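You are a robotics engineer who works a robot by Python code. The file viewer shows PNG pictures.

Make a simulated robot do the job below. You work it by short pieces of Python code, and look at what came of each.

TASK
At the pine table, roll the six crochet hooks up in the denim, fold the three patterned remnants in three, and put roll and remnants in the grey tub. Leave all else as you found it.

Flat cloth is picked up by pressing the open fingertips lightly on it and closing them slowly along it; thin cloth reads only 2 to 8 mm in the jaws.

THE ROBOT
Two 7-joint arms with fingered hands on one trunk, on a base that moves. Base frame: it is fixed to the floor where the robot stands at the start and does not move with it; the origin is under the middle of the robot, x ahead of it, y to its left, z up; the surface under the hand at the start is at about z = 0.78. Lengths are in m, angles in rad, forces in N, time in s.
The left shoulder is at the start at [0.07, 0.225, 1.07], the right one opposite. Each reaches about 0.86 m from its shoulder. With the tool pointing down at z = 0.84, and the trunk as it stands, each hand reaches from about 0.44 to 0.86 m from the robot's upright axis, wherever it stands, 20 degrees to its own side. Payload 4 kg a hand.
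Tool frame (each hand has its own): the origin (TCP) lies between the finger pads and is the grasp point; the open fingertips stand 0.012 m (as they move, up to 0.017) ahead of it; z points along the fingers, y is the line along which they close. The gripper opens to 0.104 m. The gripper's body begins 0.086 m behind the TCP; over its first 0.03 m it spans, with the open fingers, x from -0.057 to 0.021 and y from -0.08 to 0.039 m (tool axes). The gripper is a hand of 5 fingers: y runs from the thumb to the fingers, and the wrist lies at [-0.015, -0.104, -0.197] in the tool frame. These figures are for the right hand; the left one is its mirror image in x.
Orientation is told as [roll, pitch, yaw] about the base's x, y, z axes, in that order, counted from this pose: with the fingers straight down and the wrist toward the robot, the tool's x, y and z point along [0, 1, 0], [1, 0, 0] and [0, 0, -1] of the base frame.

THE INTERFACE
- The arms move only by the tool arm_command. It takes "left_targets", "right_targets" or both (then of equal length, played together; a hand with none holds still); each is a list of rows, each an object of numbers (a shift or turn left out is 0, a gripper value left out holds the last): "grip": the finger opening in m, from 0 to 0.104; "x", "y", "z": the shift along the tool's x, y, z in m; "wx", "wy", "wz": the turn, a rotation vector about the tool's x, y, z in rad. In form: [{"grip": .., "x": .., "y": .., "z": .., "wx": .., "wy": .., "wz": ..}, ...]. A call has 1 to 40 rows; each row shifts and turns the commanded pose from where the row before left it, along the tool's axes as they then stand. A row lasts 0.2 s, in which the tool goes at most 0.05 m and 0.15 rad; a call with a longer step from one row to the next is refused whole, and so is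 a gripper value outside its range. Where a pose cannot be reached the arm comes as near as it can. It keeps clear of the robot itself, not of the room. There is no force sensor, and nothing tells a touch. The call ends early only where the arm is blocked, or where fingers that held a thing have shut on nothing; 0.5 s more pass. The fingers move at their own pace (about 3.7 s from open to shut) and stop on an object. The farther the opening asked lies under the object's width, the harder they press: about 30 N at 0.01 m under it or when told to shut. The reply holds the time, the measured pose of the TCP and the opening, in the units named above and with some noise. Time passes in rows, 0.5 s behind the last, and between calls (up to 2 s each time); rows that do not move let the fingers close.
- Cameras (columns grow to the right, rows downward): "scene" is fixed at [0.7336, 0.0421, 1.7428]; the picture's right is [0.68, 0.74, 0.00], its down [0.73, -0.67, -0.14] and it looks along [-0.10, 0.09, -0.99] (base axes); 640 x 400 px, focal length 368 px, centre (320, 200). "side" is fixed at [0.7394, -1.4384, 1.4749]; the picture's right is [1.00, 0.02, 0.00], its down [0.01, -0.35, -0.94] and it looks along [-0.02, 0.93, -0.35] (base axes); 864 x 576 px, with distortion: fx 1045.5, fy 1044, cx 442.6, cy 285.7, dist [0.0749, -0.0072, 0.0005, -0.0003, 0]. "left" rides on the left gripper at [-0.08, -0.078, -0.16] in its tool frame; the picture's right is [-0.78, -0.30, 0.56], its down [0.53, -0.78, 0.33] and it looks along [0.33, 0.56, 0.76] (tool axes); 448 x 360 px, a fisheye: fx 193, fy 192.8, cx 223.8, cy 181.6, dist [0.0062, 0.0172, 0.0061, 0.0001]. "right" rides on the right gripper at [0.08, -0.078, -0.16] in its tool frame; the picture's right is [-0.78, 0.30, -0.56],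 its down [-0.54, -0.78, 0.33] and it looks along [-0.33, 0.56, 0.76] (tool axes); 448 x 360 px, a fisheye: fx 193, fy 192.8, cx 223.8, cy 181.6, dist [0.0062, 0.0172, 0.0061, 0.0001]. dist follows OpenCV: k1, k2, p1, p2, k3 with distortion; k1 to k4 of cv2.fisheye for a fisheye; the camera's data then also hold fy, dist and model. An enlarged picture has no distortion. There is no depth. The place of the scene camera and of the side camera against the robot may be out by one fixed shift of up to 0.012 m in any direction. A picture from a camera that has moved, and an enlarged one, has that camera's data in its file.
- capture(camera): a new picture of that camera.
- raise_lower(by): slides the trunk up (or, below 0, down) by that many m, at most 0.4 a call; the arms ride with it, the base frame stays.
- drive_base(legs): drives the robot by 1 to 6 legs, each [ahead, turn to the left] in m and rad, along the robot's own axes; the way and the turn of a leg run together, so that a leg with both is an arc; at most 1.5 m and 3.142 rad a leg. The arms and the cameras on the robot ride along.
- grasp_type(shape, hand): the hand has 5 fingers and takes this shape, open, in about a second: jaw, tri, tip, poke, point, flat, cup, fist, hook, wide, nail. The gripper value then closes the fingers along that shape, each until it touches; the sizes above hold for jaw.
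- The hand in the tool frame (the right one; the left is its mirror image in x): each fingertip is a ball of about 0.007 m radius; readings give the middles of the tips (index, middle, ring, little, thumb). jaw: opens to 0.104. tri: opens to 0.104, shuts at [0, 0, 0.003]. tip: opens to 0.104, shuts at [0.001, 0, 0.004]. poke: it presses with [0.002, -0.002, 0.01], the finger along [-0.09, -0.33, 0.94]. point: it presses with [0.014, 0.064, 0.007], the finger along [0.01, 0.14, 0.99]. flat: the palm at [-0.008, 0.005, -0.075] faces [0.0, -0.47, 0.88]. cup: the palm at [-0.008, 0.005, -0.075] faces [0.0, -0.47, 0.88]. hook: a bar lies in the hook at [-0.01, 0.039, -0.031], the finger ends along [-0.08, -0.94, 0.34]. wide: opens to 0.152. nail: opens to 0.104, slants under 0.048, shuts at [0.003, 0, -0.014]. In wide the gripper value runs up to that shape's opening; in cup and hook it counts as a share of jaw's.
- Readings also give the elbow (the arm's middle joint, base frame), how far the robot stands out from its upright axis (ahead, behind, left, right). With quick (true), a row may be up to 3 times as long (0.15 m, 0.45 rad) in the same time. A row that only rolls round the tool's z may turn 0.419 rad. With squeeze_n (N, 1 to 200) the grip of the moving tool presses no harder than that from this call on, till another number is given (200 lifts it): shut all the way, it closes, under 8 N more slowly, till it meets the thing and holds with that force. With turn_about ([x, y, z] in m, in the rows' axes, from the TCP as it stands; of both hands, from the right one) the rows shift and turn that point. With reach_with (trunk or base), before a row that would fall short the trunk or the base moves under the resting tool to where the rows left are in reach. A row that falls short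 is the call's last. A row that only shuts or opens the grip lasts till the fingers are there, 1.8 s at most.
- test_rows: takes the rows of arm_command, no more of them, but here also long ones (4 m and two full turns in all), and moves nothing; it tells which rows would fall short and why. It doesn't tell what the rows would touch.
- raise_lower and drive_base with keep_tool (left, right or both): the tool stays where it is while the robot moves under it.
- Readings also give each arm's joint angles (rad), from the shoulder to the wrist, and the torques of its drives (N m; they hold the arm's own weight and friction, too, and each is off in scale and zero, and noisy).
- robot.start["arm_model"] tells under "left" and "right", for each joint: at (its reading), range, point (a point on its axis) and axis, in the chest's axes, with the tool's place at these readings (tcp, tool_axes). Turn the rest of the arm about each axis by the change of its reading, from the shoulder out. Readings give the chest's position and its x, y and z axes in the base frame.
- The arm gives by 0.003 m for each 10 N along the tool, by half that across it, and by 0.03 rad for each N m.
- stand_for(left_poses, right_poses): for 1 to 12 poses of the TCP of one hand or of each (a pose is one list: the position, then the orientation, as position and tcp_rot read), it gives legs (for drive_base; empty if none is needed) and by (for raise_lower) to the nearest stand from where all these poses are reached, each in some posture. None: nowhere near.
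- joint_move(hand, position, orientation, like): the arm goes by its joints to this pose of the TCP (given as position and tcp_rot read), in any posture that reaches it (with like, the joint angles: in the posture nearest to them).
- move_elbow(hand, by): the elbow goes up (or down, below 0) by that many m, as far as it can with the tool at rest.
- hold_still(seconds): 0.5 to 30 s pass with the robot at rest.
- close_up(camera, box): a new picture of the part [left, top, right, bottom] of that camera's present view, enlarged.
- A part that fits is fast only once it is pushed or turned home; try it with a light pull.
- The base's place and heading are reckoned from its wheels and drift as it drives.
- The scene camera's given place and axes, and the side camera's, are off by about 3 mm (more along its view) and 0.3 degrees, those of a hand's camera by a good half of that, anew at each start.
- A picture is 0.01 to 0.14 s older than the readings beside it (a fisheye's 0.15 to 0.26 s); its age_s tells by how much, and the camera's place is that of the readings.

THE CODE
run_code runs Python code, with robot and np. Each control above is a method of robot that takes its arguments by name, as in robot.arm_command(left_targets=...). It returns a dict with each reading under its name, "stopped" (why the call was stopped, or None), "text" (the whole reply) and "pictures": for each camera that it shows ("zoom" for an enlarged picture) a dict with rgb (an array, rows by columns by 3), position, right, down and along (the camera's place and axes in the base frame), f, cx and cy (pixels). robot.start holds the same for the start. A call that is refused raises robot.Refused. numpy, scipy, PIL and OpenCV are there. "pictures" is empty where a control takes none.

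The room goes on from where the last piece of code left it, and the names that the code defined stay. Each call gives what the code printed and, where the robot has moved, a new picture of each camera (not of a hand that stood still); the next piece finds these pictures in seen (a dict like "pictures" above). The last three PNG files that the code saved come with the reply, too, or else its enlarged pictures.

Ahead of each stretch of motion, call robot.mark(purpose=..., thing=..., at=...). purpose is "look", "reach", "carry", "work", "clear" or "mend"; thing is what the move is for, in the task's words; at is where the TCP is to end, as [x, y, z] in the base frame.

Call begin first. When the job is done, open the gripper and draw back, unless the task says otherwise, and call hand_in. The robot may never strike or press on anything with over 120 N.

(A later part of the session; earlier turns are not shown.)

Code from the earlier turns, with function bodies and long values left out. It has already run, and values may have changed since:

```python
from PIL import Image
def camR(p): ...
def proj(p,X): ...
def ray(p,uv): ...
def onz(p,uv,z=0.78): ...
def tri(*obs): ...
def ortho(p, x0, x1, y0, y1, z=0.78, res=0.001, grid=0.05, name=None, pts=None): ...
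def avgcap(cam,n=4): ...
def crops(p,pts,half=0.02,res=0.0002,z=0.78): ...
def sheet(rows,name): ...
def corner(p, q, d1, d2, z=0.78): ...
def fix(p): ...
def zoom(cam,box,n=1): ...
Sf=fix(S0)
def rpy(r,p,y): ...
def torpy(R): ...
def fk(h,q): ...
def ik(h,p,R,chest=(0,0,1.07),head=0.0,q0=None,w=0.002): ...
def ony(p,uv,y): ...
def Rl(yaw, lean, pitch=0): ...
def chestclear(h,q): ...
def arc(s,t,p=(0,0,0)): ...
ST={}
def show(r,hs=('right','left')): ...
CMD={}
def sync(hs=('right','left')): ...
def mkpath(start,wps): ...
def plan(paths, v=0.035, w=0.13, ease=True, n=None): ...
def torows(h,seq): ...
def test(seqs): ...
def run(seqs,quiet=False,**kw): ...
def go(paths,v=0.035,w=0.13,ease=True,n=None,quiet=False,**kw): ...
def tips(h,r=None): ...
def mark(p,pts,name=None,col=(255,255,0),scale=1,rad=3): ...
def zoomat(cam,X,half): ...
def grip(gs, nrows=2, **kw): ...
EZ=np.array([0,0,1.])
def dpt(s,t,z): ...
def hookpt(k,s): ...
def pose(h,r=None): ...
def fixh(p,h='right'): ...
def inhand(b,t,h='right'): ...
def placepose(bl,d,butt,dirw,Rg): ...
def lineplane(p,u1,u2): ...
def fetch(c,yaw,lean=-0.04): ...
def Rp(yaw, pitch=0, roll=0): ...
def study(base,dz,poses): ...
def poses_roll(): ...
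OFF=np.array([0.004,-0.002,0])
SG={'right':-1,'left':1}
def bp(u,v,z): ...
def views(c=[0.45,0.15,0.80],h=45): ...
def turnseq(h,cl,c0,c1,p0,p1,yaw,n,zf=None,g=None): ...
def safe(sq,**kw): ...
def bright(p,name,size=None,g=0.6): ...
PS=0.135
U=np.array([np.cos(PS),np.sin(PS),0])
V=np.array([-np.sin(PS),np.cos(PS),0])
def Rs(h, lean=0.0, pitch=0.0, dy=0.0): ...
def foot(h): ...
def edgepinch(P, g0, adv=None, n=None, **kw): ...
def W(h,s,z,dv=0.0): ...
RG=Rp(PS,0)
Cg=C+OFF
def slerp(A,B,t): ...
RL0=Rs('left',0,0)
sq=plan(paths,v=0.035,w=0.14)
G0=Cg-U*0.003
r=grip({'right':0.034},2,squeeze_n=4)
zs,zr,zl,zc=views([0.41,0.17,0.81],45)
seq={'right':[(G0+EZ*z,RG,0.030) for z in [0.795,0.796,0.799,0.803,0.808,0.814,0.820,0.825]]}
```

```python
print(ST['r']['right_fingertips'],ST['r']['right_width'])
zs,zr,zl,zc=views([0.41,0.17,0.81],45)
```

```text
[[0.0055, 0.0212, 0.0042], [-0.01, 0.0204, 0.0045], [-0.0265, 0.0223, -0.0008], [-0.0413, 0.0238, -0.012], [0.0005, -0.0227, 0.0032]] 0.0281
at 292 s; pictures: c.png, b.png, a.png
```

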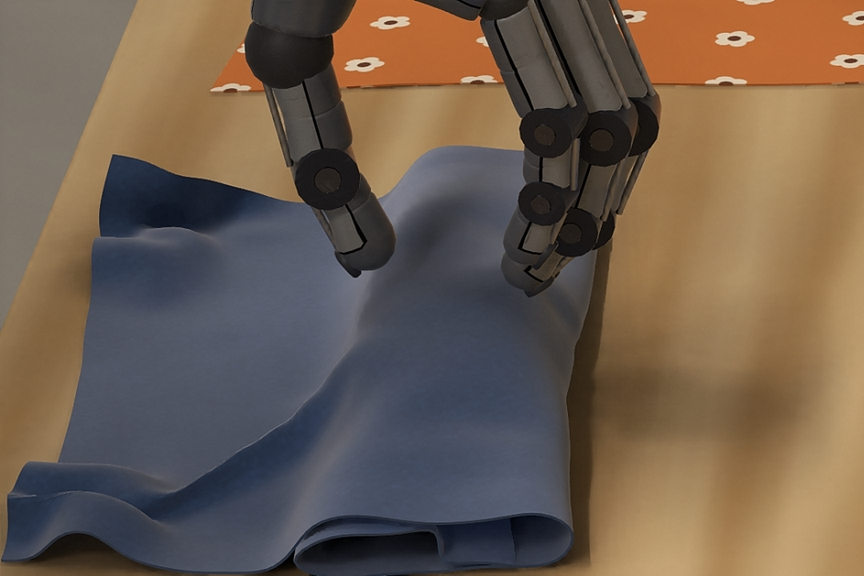

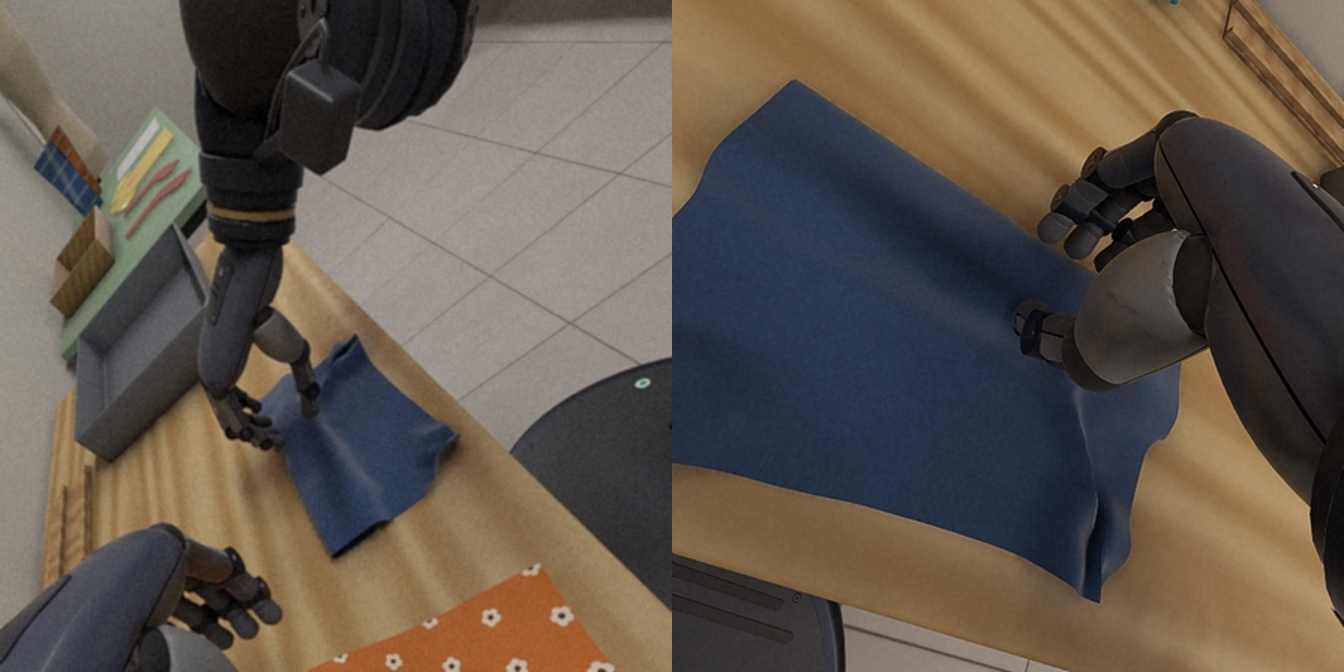

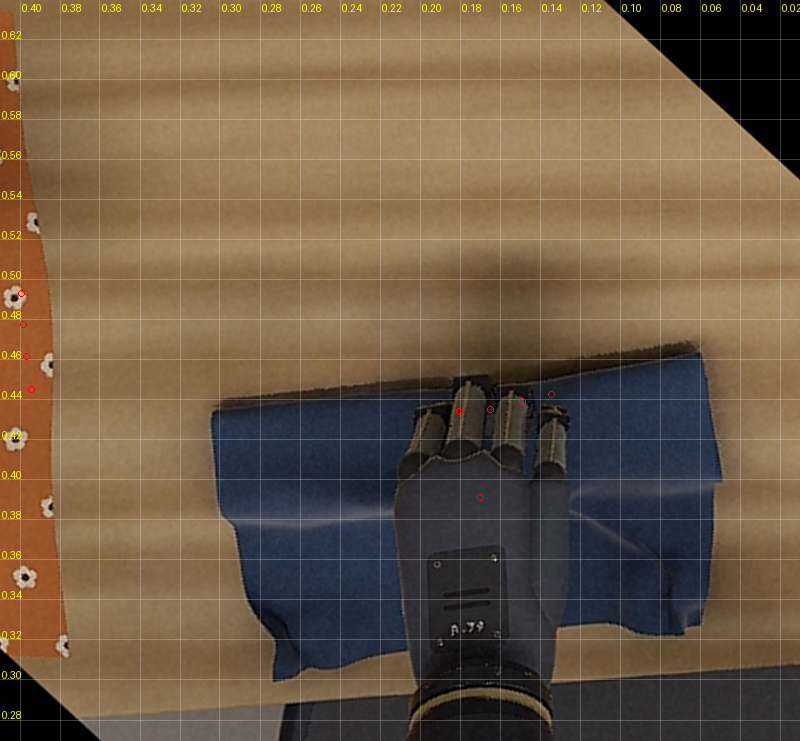

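```python
zl=zoomat('left',[0.41,0.28,0.795],32);bright(zl,'a.png',(900,724))
zs=zoomat('side',[0.40,0.07,0.79],28);Image.fromarray(zs['rgb']).save('b.png')
zc=zoomat('scene',[0.39,0.18,0.80],52);I=ortho(zc,0.28,0.50,0.02,0.34,z=0.79,res=0.0003,grid=0.02);I=Image.fromarray((np.clip(np.array(I)/255.,0,1)**0.6*255).astype(np.uint8));I.save('c.png')
print(zl['rgb'].shape,zs['rgb'].shape)
```

```text
(448, 448, 3) (576, 864, 3)
at 292 s; pictures: a.png, b.png, c.png
```

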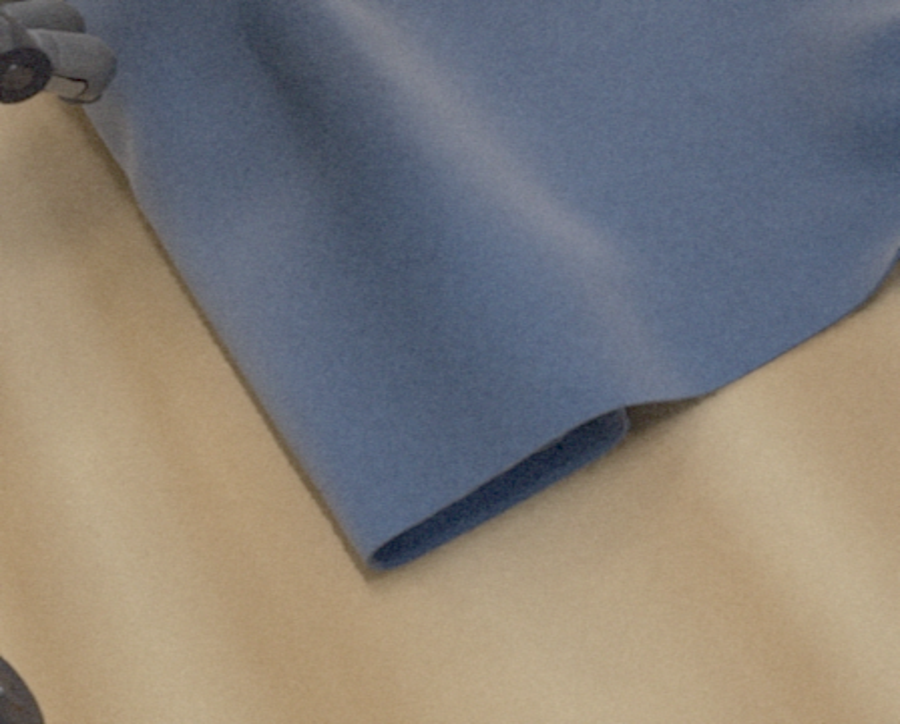

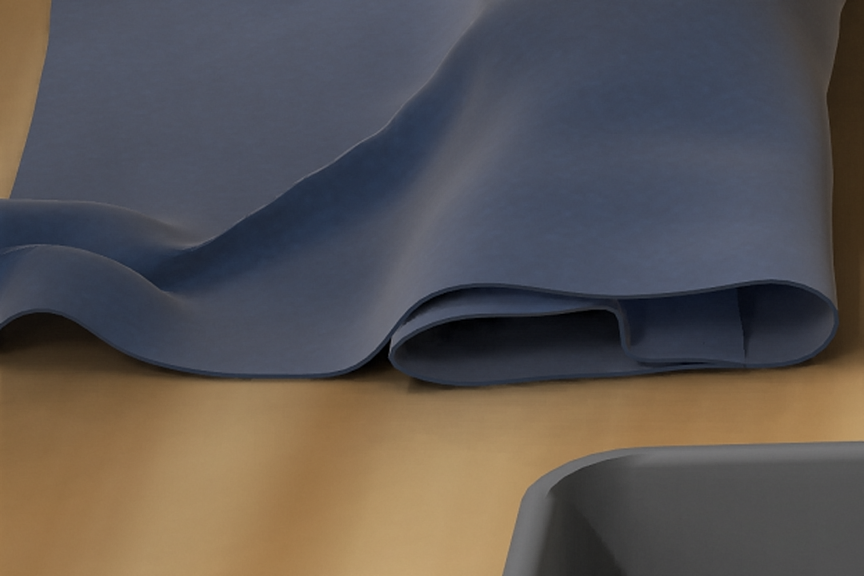

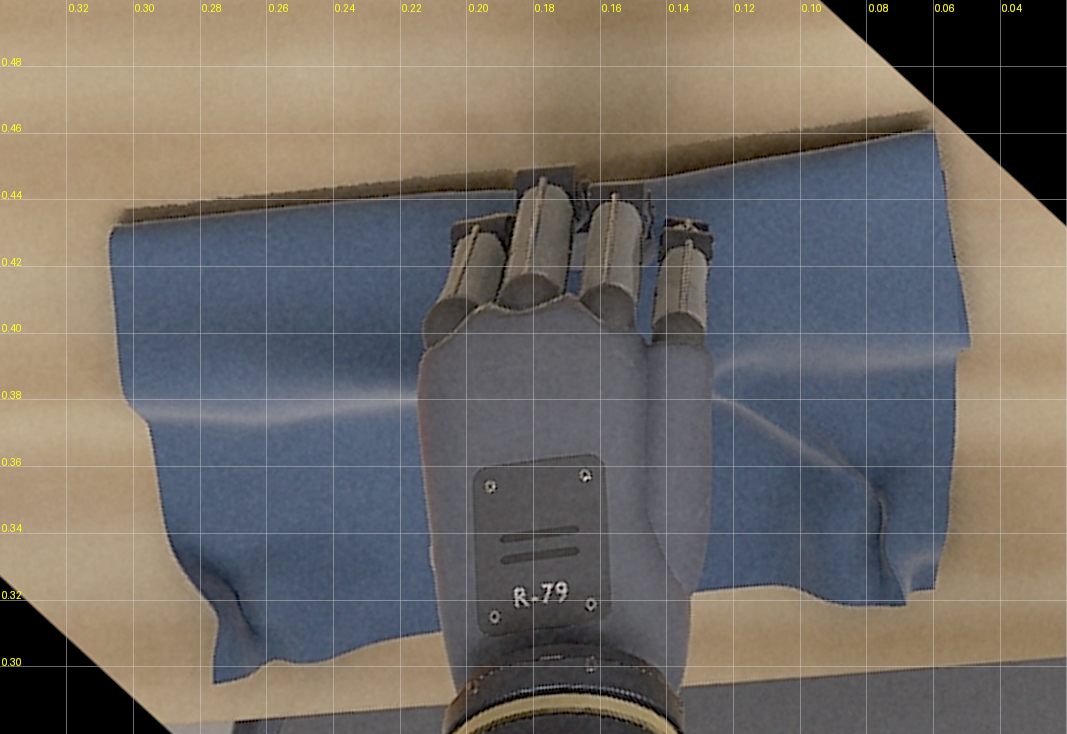

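```python
I=ortho(Sf,0.74,0.98,-0.20,0.14,z=0.795,res=0.0004,grid=0.02,name='a.png')
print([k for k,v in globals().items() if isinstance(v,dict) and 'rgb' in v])
```

```text
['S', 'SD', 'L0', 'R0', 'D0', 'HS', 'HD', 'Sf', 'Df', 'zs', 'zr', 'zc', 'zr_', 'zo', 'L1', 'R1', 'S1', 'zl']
at 292 s; pictures: a.png
```

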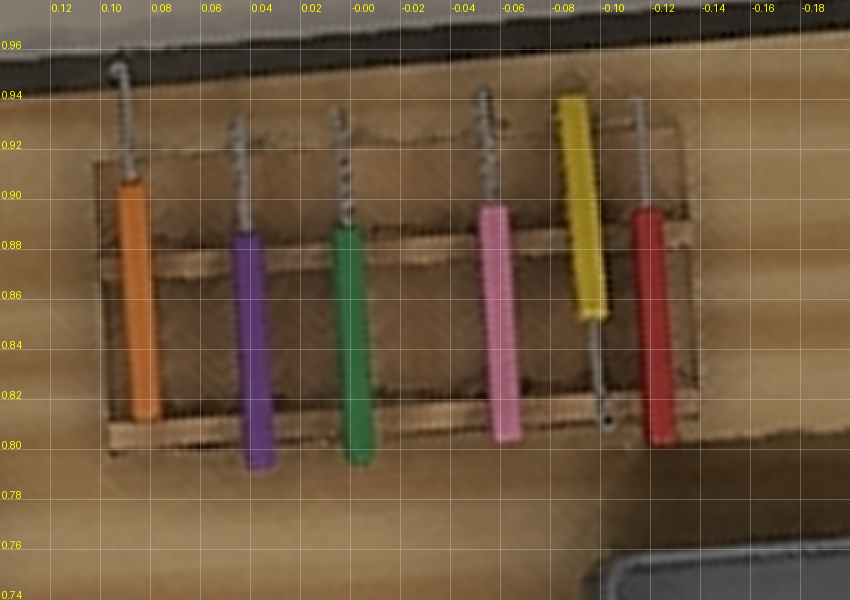

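```python
rows=[[bright(globals()[k],None,(560,400),g=0.8) for k in ['S1','zo','zr_']],[bright(globals()[k],None,(560,400),g=0.8) for k in ['L1','R1','HS']]]
sheet(rows,'a.png')
ps=[zoomat('side',[0.425,0.06,0.787],22) for _ in range(6)]
q=dict(ps[0]);q['rgb']=np.mean([p['rgb'] for p in ps],0);bright(q,'b.png',g=0.4)
```

```text
at 292 s; pictures: a.png, b.png
```

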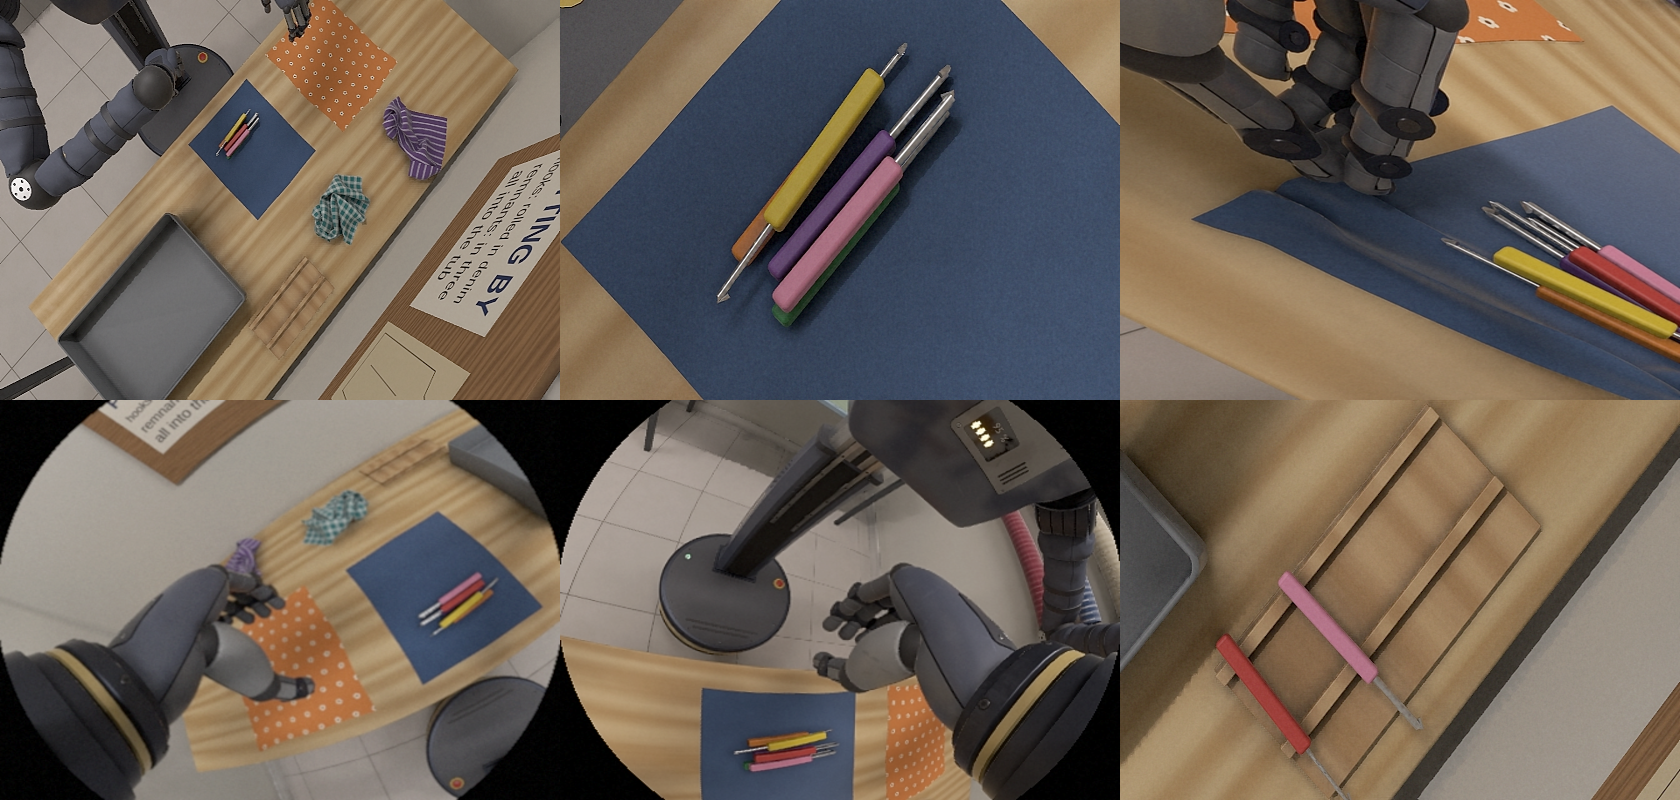

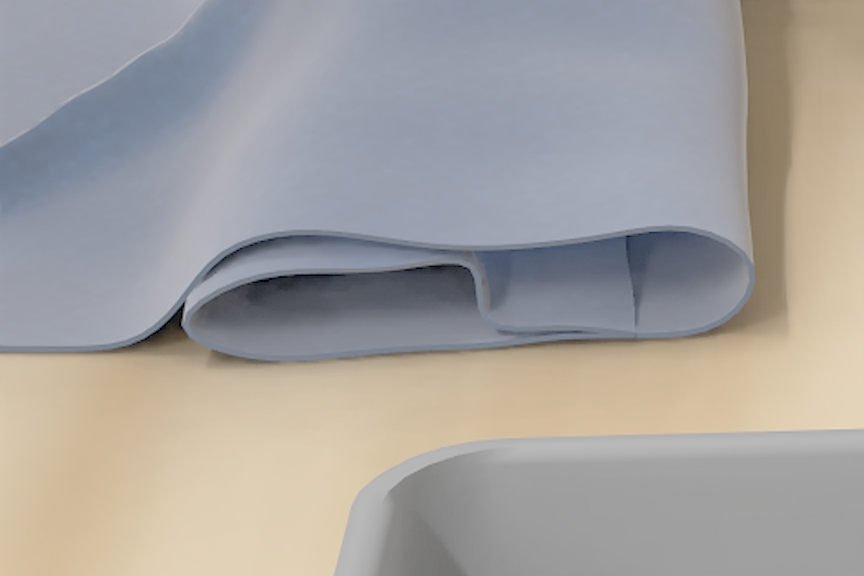

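```python
robot.mark(purpose='mend',thing='denim roll',at=[0.42,0.176,0.794])
E={'right':np.array([0.429,0.077,0.0])+OFF,'left':np.array([0.407,0.278,0.0])+OFF}
def Re(h,pitch=0.0): return Rp(PS-0.02-SG[h]*0.04,pitch,-SG[h]*0.06)
for h in E: print(h,(E[h]+Re(h)@[-SG[h]*0.08,-0.078,-0.16]).round(3),(Re(h)@[0,0,1]).round(3))
GE={'right':0.086,'left':0.076}
paths={'right':[(np.array([0.422,0.14,0.842]),slerp(RG,Re('right'),0.4),GE['right']),(np.array([0.431,0.085,0.838]),Re('right'),GE['right']),(E['right']+EZ*0.82,Re('right'),GE['right'])],
       'left':[(np.array([0.435,0.36,0.875]),slerp(RL0,Re('left'),0.5),GE['left']),(np.array([0.413,0.29,0.845]),slerp(RL0,Re('left'),0.93),GE['left']),(E['left']+EZ*0.825,Re('left'),GE['left'])]}
sq=plan(paths,v=0.025,w=0.14)
print(len(sq['right']),test(sq)[:900])
print(min(np.linalg.norm((a[0]+a[1]@[0.08,-0.078,-0.16])-(b[0]+b[1]@[-0.08,-0.078,-0.16])) for a,b in zip(sq['right'],sq['left'])))
```

```text
right [0.345 0.132 0.165] [-0.009  0.059 -0.998]
left [0.338 0.2   0.165] [ 0.004 -0.06  -0.998]
13 every row is in reach
left fingertips at the last pose, as now bent (base frame): [[0.439, 0.272, 0.821], [0.438, 0.289, 0.82], [0.438, 0.305, 0.822], [0.437, 0.322, 0.834], [0.384, 0.274, 0.822]]
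right fingertips at the last pose, as now bent (base frame): [[0.453, 0.084, 0.816], [0.455, 0.067, 0.815], [0.459, 0.051, 0.818], [0.463, 0.036, 0.829], [0.41, 0.071, 0.817]]
0.068218147077091
at 292 s; pictures: scene, side
```

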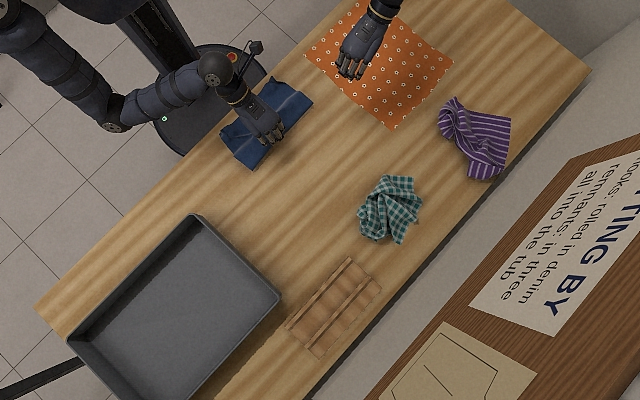

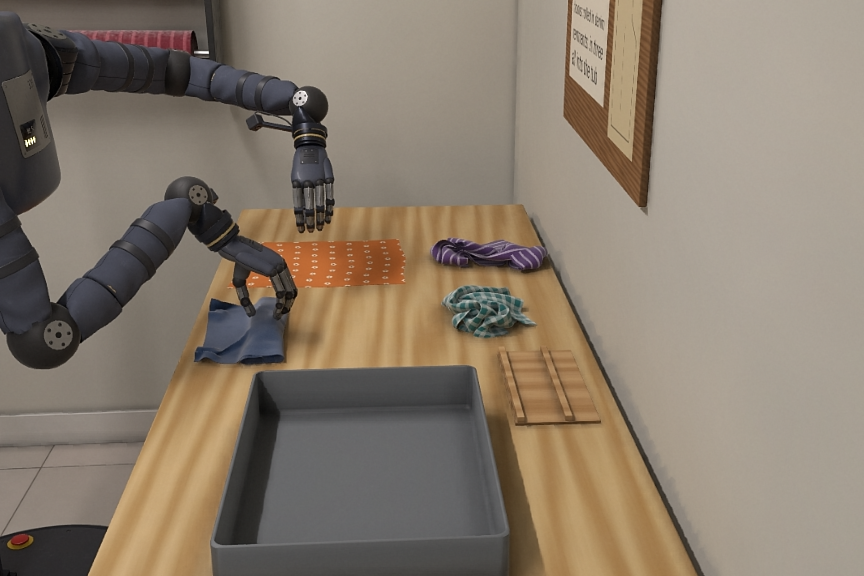

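```python
r=safe(sq,squeeze_n=25)
zr=fixh(zoomat('right',E['right']+EZ*0.79,55));zl=zoomat('left',E['left']+EZ*0.79,55)
sheet([[mark(zl,foot('left'),scale=1.5),mark(zr,foot('right'),scale=1.5)]],'b.png')
zs=zoomat('side',[0.41,0.14,0.80],45);mark(zs,np.r_[foot('right'),foot('left')]-OFF,'c.png')
```

```text
t 295.5 stopped None chest z 1.2006
  right [0.4331, 0.0748, 0.8199] [0.056, -0.002, 0.155] err [ 0.1 -0.2 -0.1] [-0.004 -0.003 -0.   ] w 0.0873 elb [0.152, -0.195, 0.908] q [ 0.28  0.4  -0.7   2.07  0.13 -1.47  0.73]
  left [0.4118, 0.276, 0.8247] [-0.059, 0.005, 0.072] err [ 0.8  0.  -0.3] [ 0.001  0.005 -0.003] w 0.0757 elb [0.204, 0.588, 1.035] q [ 0.84  0.76 -1.39  2.14  0.33 -1.39  1.44]
at 296 s; pictures: scene, right, left, side, b.png, c.png
```

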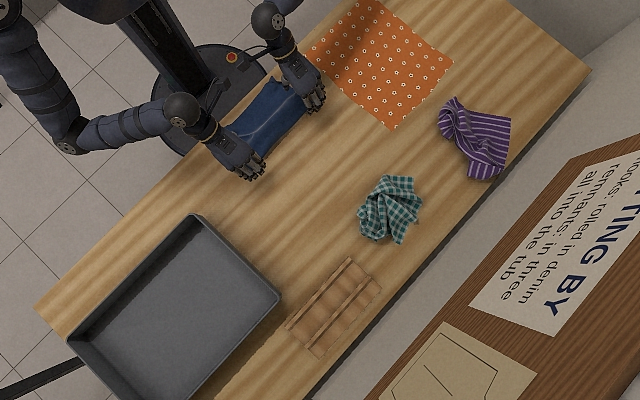

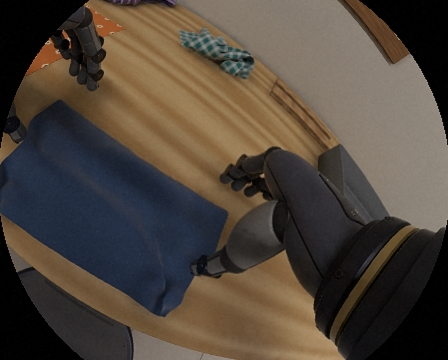

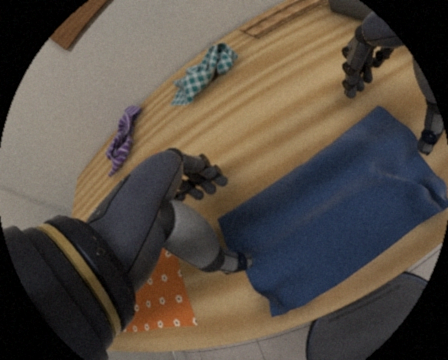

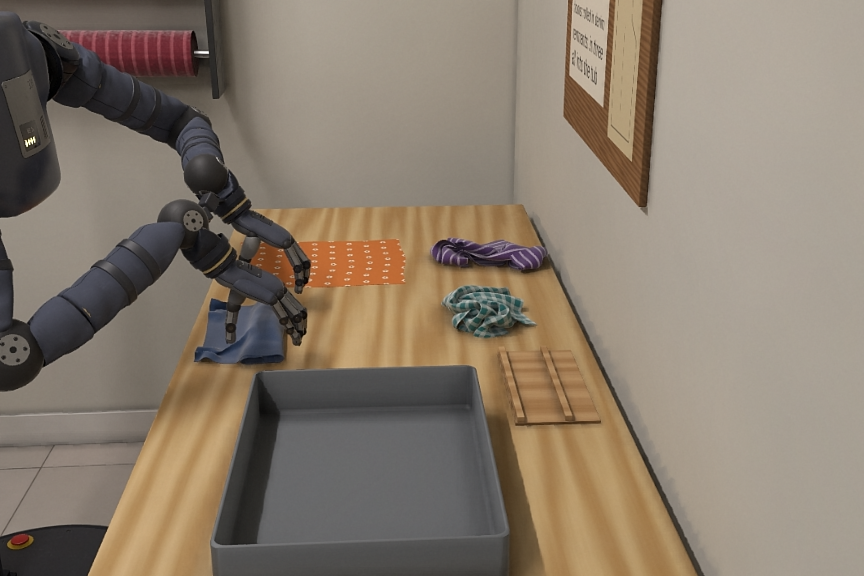

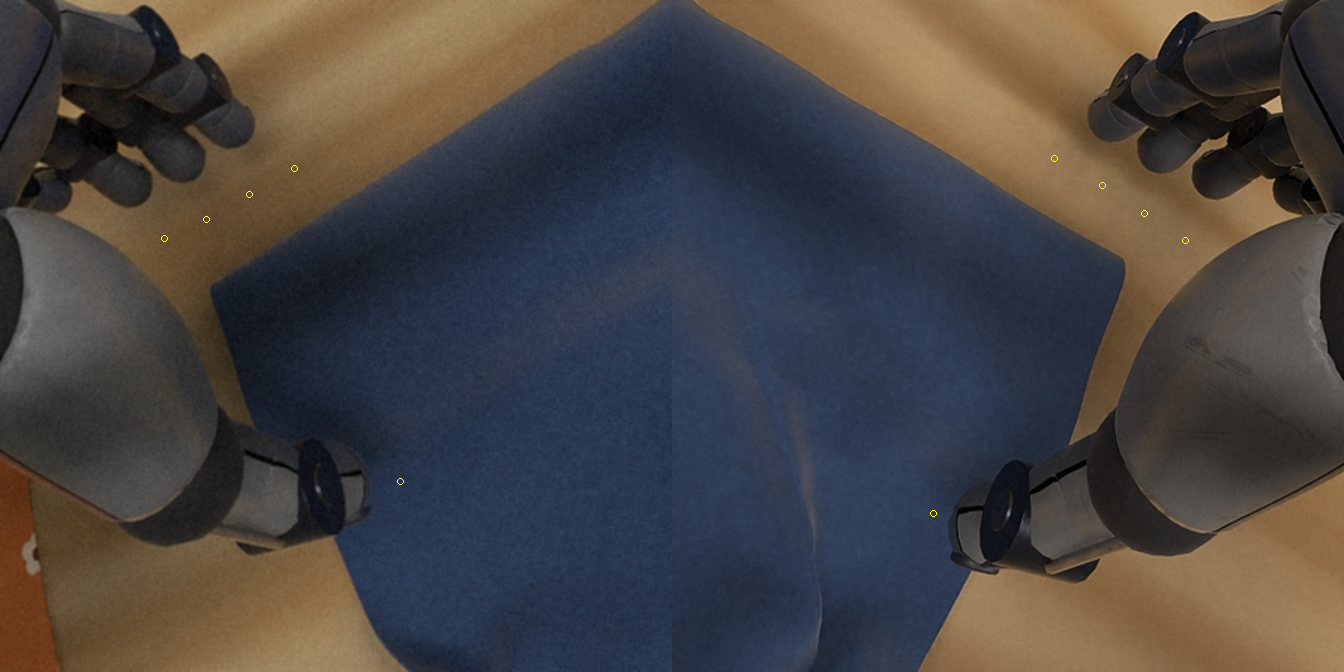

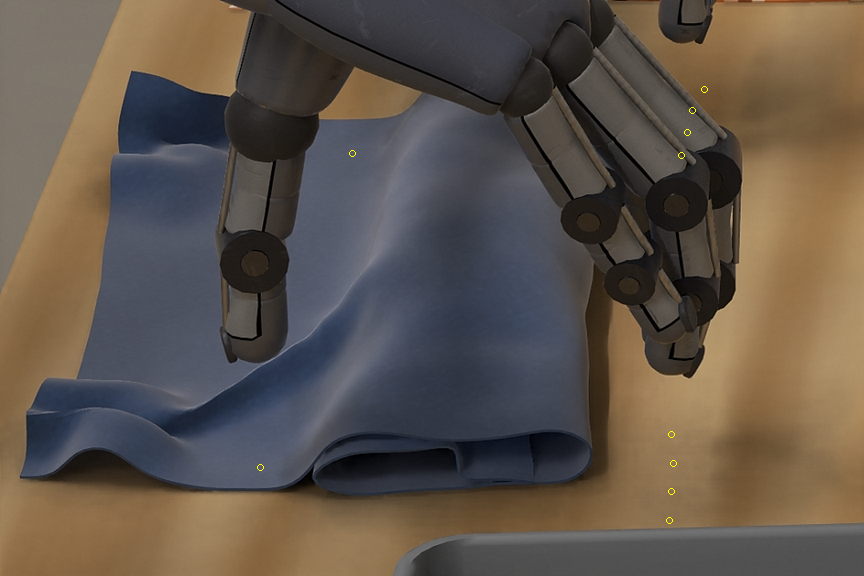

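```python
E['right']=E['right']+V*0.002-U*0.002
r=safe(plan({h:[(E[h]+EZ*0.794,Re(h),GE[h])] for h in E},v=0.01))
r=grip({'right':0.0,'left':0.0},2,squeeze_n=25)
for h in CMD:
    T=np.array(r[h+'_fingertips']);print(h,np.linalg.norm(T[0]-T[4]).round(4),np.linalg.norm(T[1]-T[4]).round(4))
zs,zr,zl,zc=views([0.41,0.17,0.80],48)
```

```text
t 297.0 stopped None chest z 1.2004
  right [0.4306, 0.0763, 0.7932] [0.056, 0.0, 0.155] err [-0.1 -0.4 -0.8] [-0.004 -0.001 -0.   ] w 0.0873 elb [0.141, -0.196, 0.904] q [ 0.24  0.4  -0.72  2.02  0.09 -1.39  0.74]
  left [0.4118, 0.2759, 0.793] [-0.061, 0.005, 0.07] err [ 0.8 -0.1 -1. ] [-0.001  0.005 -0.005] w 0.0757 elb [0.199, 0.585, 1.026] q [ 0.8   0.75 -1.43  2.08  0.27 -1.32  1.46]
t 301.0 right w 0.0 err [-0.2 -0.3  0.7] stopped None tips [[0.0067, 0.005, 0.0049], [-0.0058, 0.0035, 0.0049], [-0.027, 0.0, 0.0006], [-0.0428, 0.0019, -0.0134], [0.0032, -0.0108, 0.0041]]
t 301.0 left w 0.0 err [ 0.5 -0.2 -0.3] stopped None tips [[-0.0073, 0.0042, 0.0051], [0.0104, 0.0038, 0.0039], [0.0266, 0.0003, 0.001], [0.0424, 0.0012, -0.0115], [0.0002, -0.0099, 0.0043]]
right 0.0162 0.0169
left 0.016 0.0171
at 304 s; pictures: scene, right, left, side, c.png, b.png, a.png
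```

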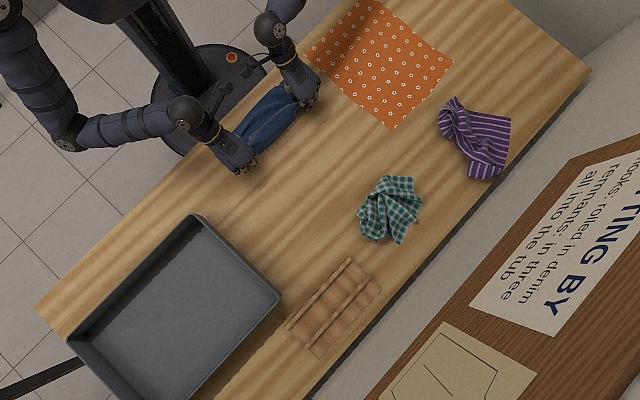

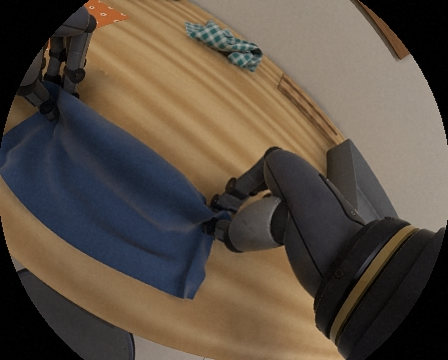

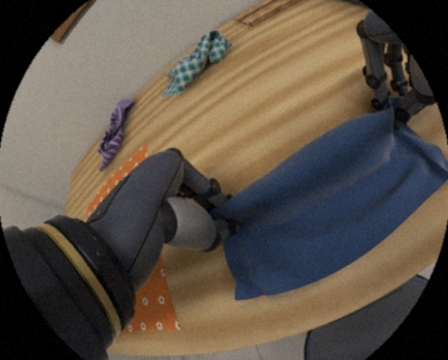

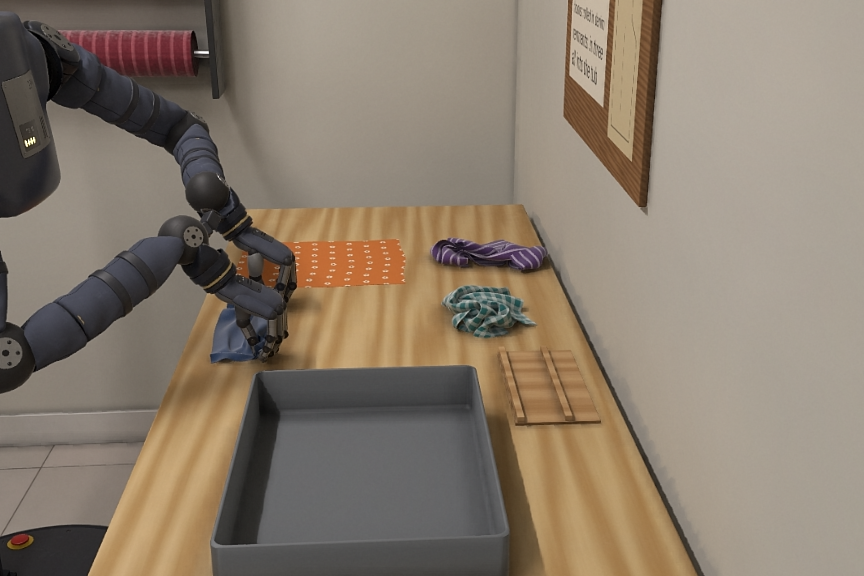

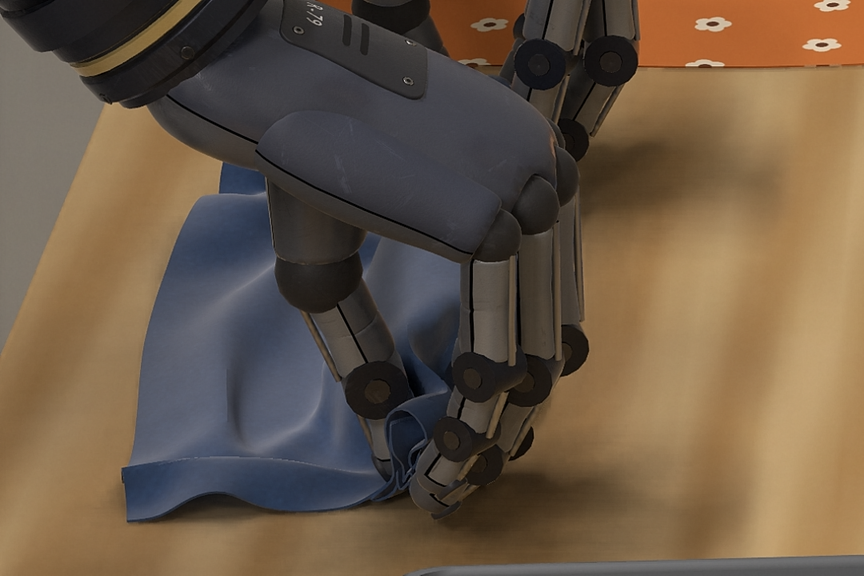

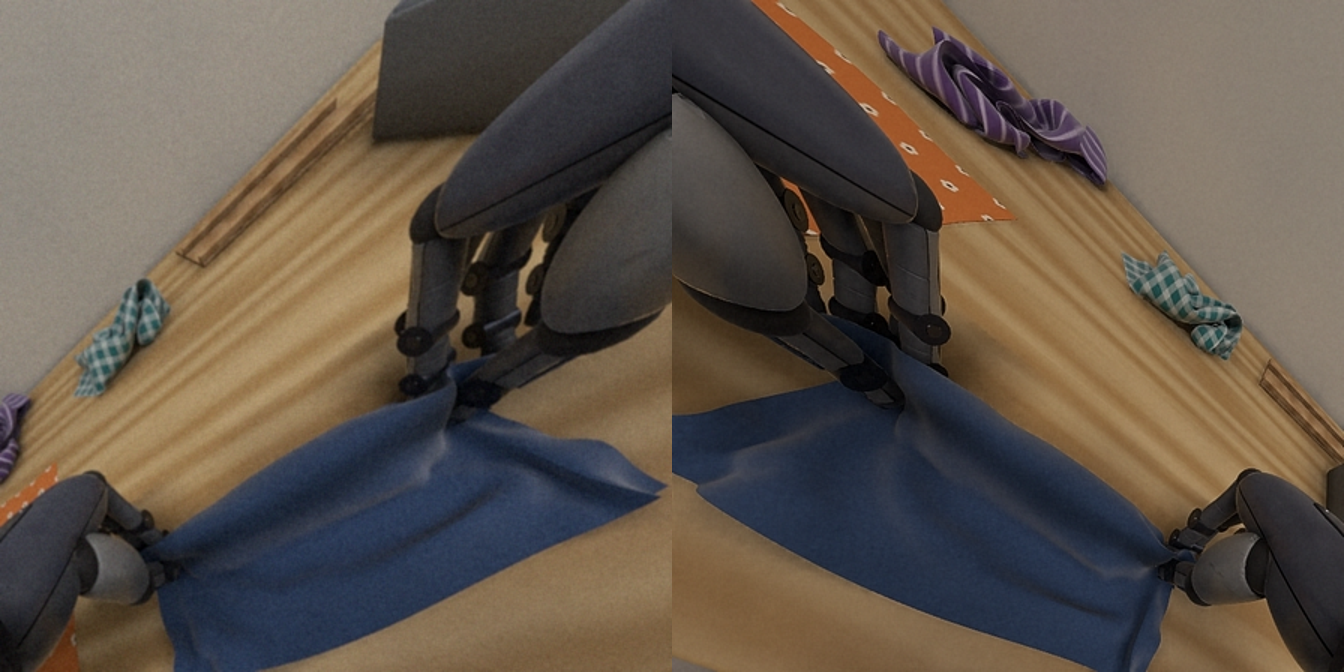

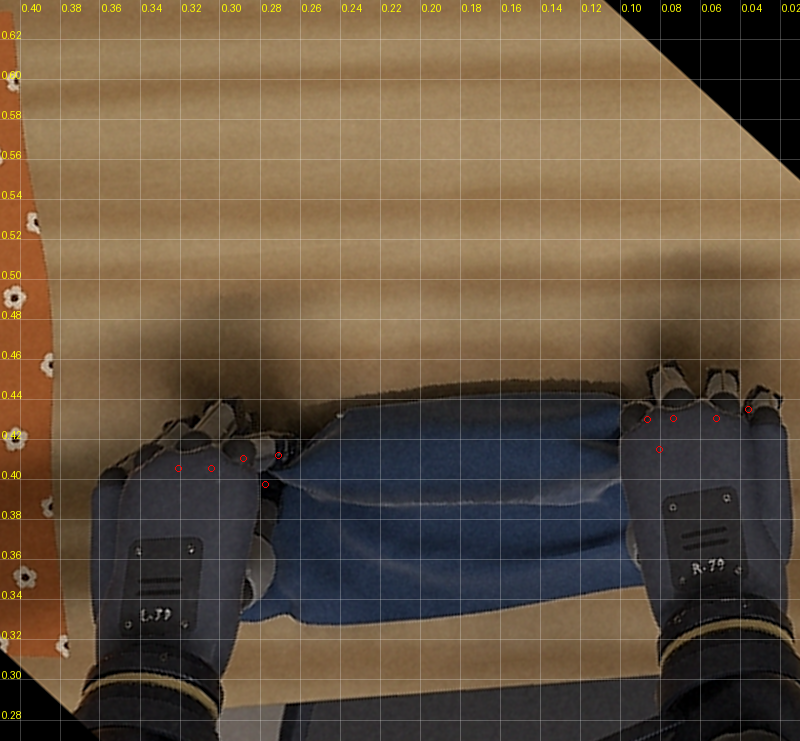

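```python
robot.mark(purpose='work',thing='denim roll',at=[0.41,0.176,0.80])
def EP(h,s,z,inn=0.0): return E[h]+U*s+EZ*z-SG[h]*V*inn
r=safe(plan({h:[(EP(h,0.0,0.803,0.001),Re(h),0.0),(EP(h,0.008,0.835,0.004),Re(h),0.0)] for h in E},v=[0.005,0.009]))
for h in CMD:
    T=np.array(r[h+'_fingertips']);print(h,np.linalg.norm(T[0]-T[4]).round(4),np.linalg.norm(T[1]-T[4]).round(4))
zs,zr,zl,zc=views([0.42,0.17,0.815],48)
```

```text
t 306.9 stopped None chest z 1.2006
  right [0.4378, 0.0812, 0.8347] [0.056, 0.0, 0.155] err [-0.3 -0.6 -0.3] [-0.004 -0.001 -0.   ] w 0.0 elb [0.165, -0.188, 0.91] q [ 0.32  0.38 -0.71  2.08  0.14 -1.52  0.74]
  left [0.4199, 0.2739, 0.834] [-0.061, 0.005, 0.07] err [ 0.4  0.8 -1. ] [-0.001  0.005 -0.005] w 0.0 elb [0.209, 0.586, 1.039] q [ 0.86  0.75 -1.38  2.13  0.36 -1.4   1.42]
right 0.0162 0.0157
left 0.0157 0.0172
at 310 s; pictures: scene, right, left, side, c.png, b.png, a.png
```

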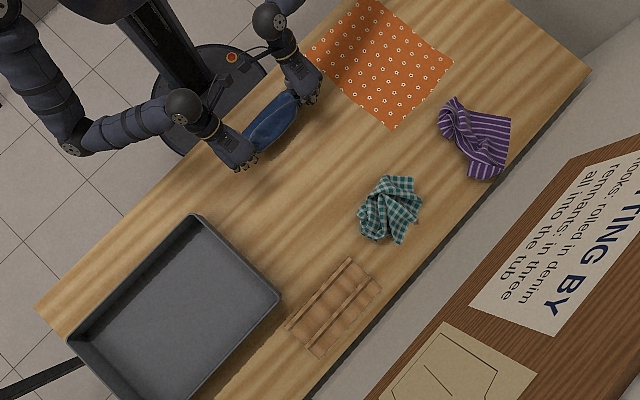

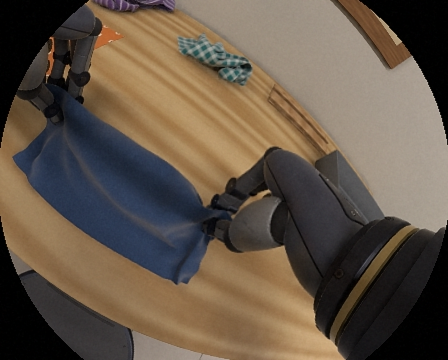

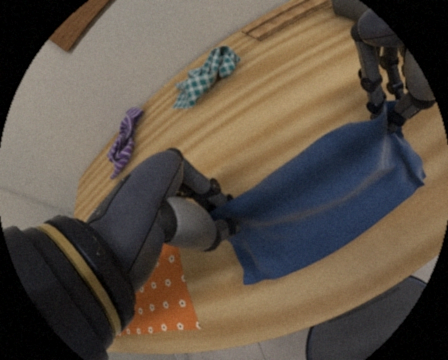

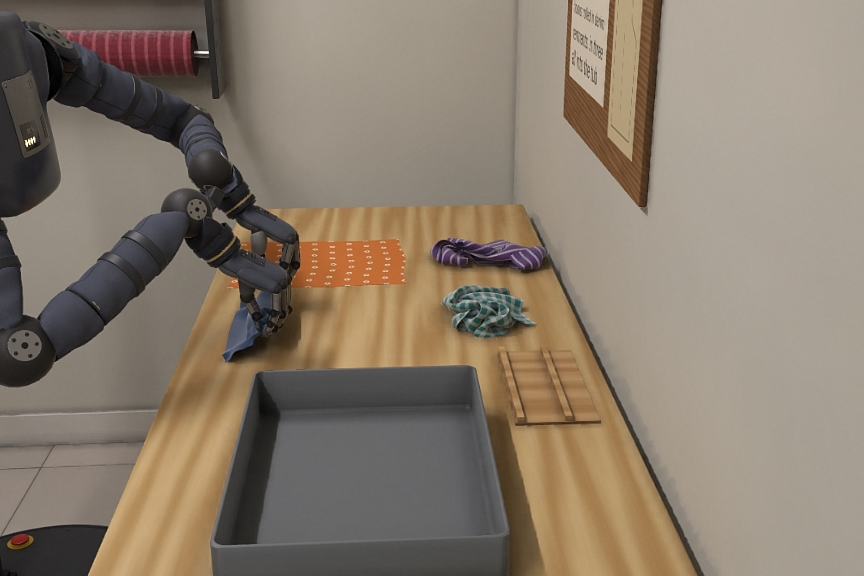

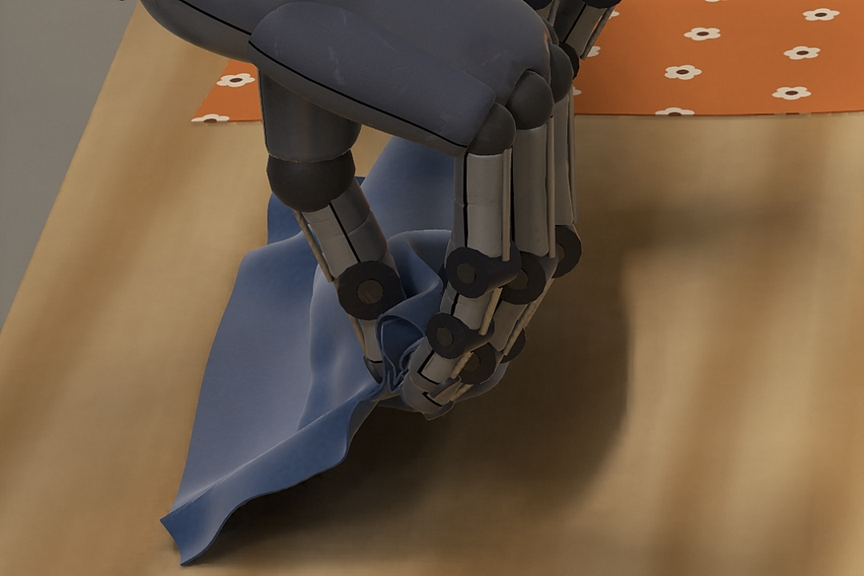

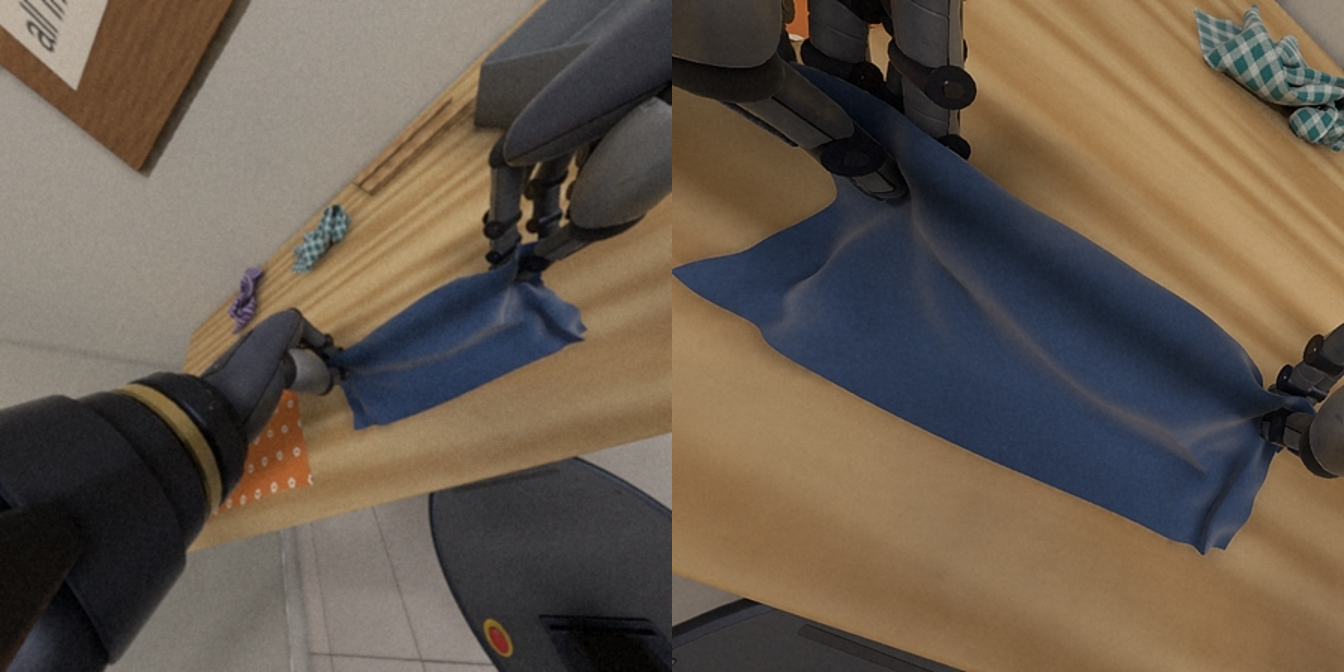

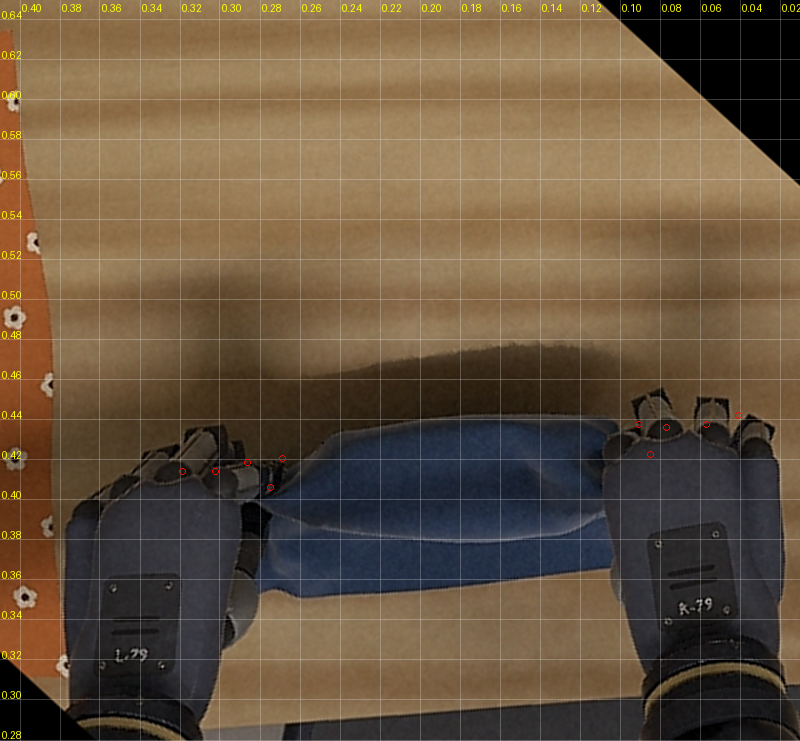

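```python
r=safe(plan({h:[(EP(h,0.035,0.868,0.004),Re(h,-0.3),0.0),(EP(h,0.07,0.882,0.004),Re(h,-0.65),0.0)] for h in E},v=0.016,w=0.1))
for h in CMD:
    T=np.array(r[h+'_fingertips']);print(h,np.linalg.norm(T[0]-T[4]).round(4),np.linalg.norm(T[1]-T[4]).round(4))
zs,zr,zl,zc=views([0.48,0.17,0.84],58)
```

```text
t 315.4 stopped None chest z 1.2
  right [0.4992, 0.0906, 0.8816] [0.058, -0.649, 0.159] err [-0.4  0.5 -0.4] [-0.002  0.001  0.003] w 0.0 elb [0.113, -0.2, 0.898] q [ 0.15  0.41 -0.73  2.07 -0.49 -0.91  0.95]
  left [0.4818, 0.2818, 0.8814] [-0.065, -0.651, 0.07] err [ 0.9  0.3 -0.6] [-0.004 -0.001 -0.008] w 0.0 elb [0.189, 0.589, 1.021] q [ 0.77  0.77 -1.49  2.12 -0.49 -1.32  1.67]
right 0.0146 0.0164
left 0.0157 0.0173
at 318 s; pictures: scene, right, left, side, c.png, b.png, a.png
```

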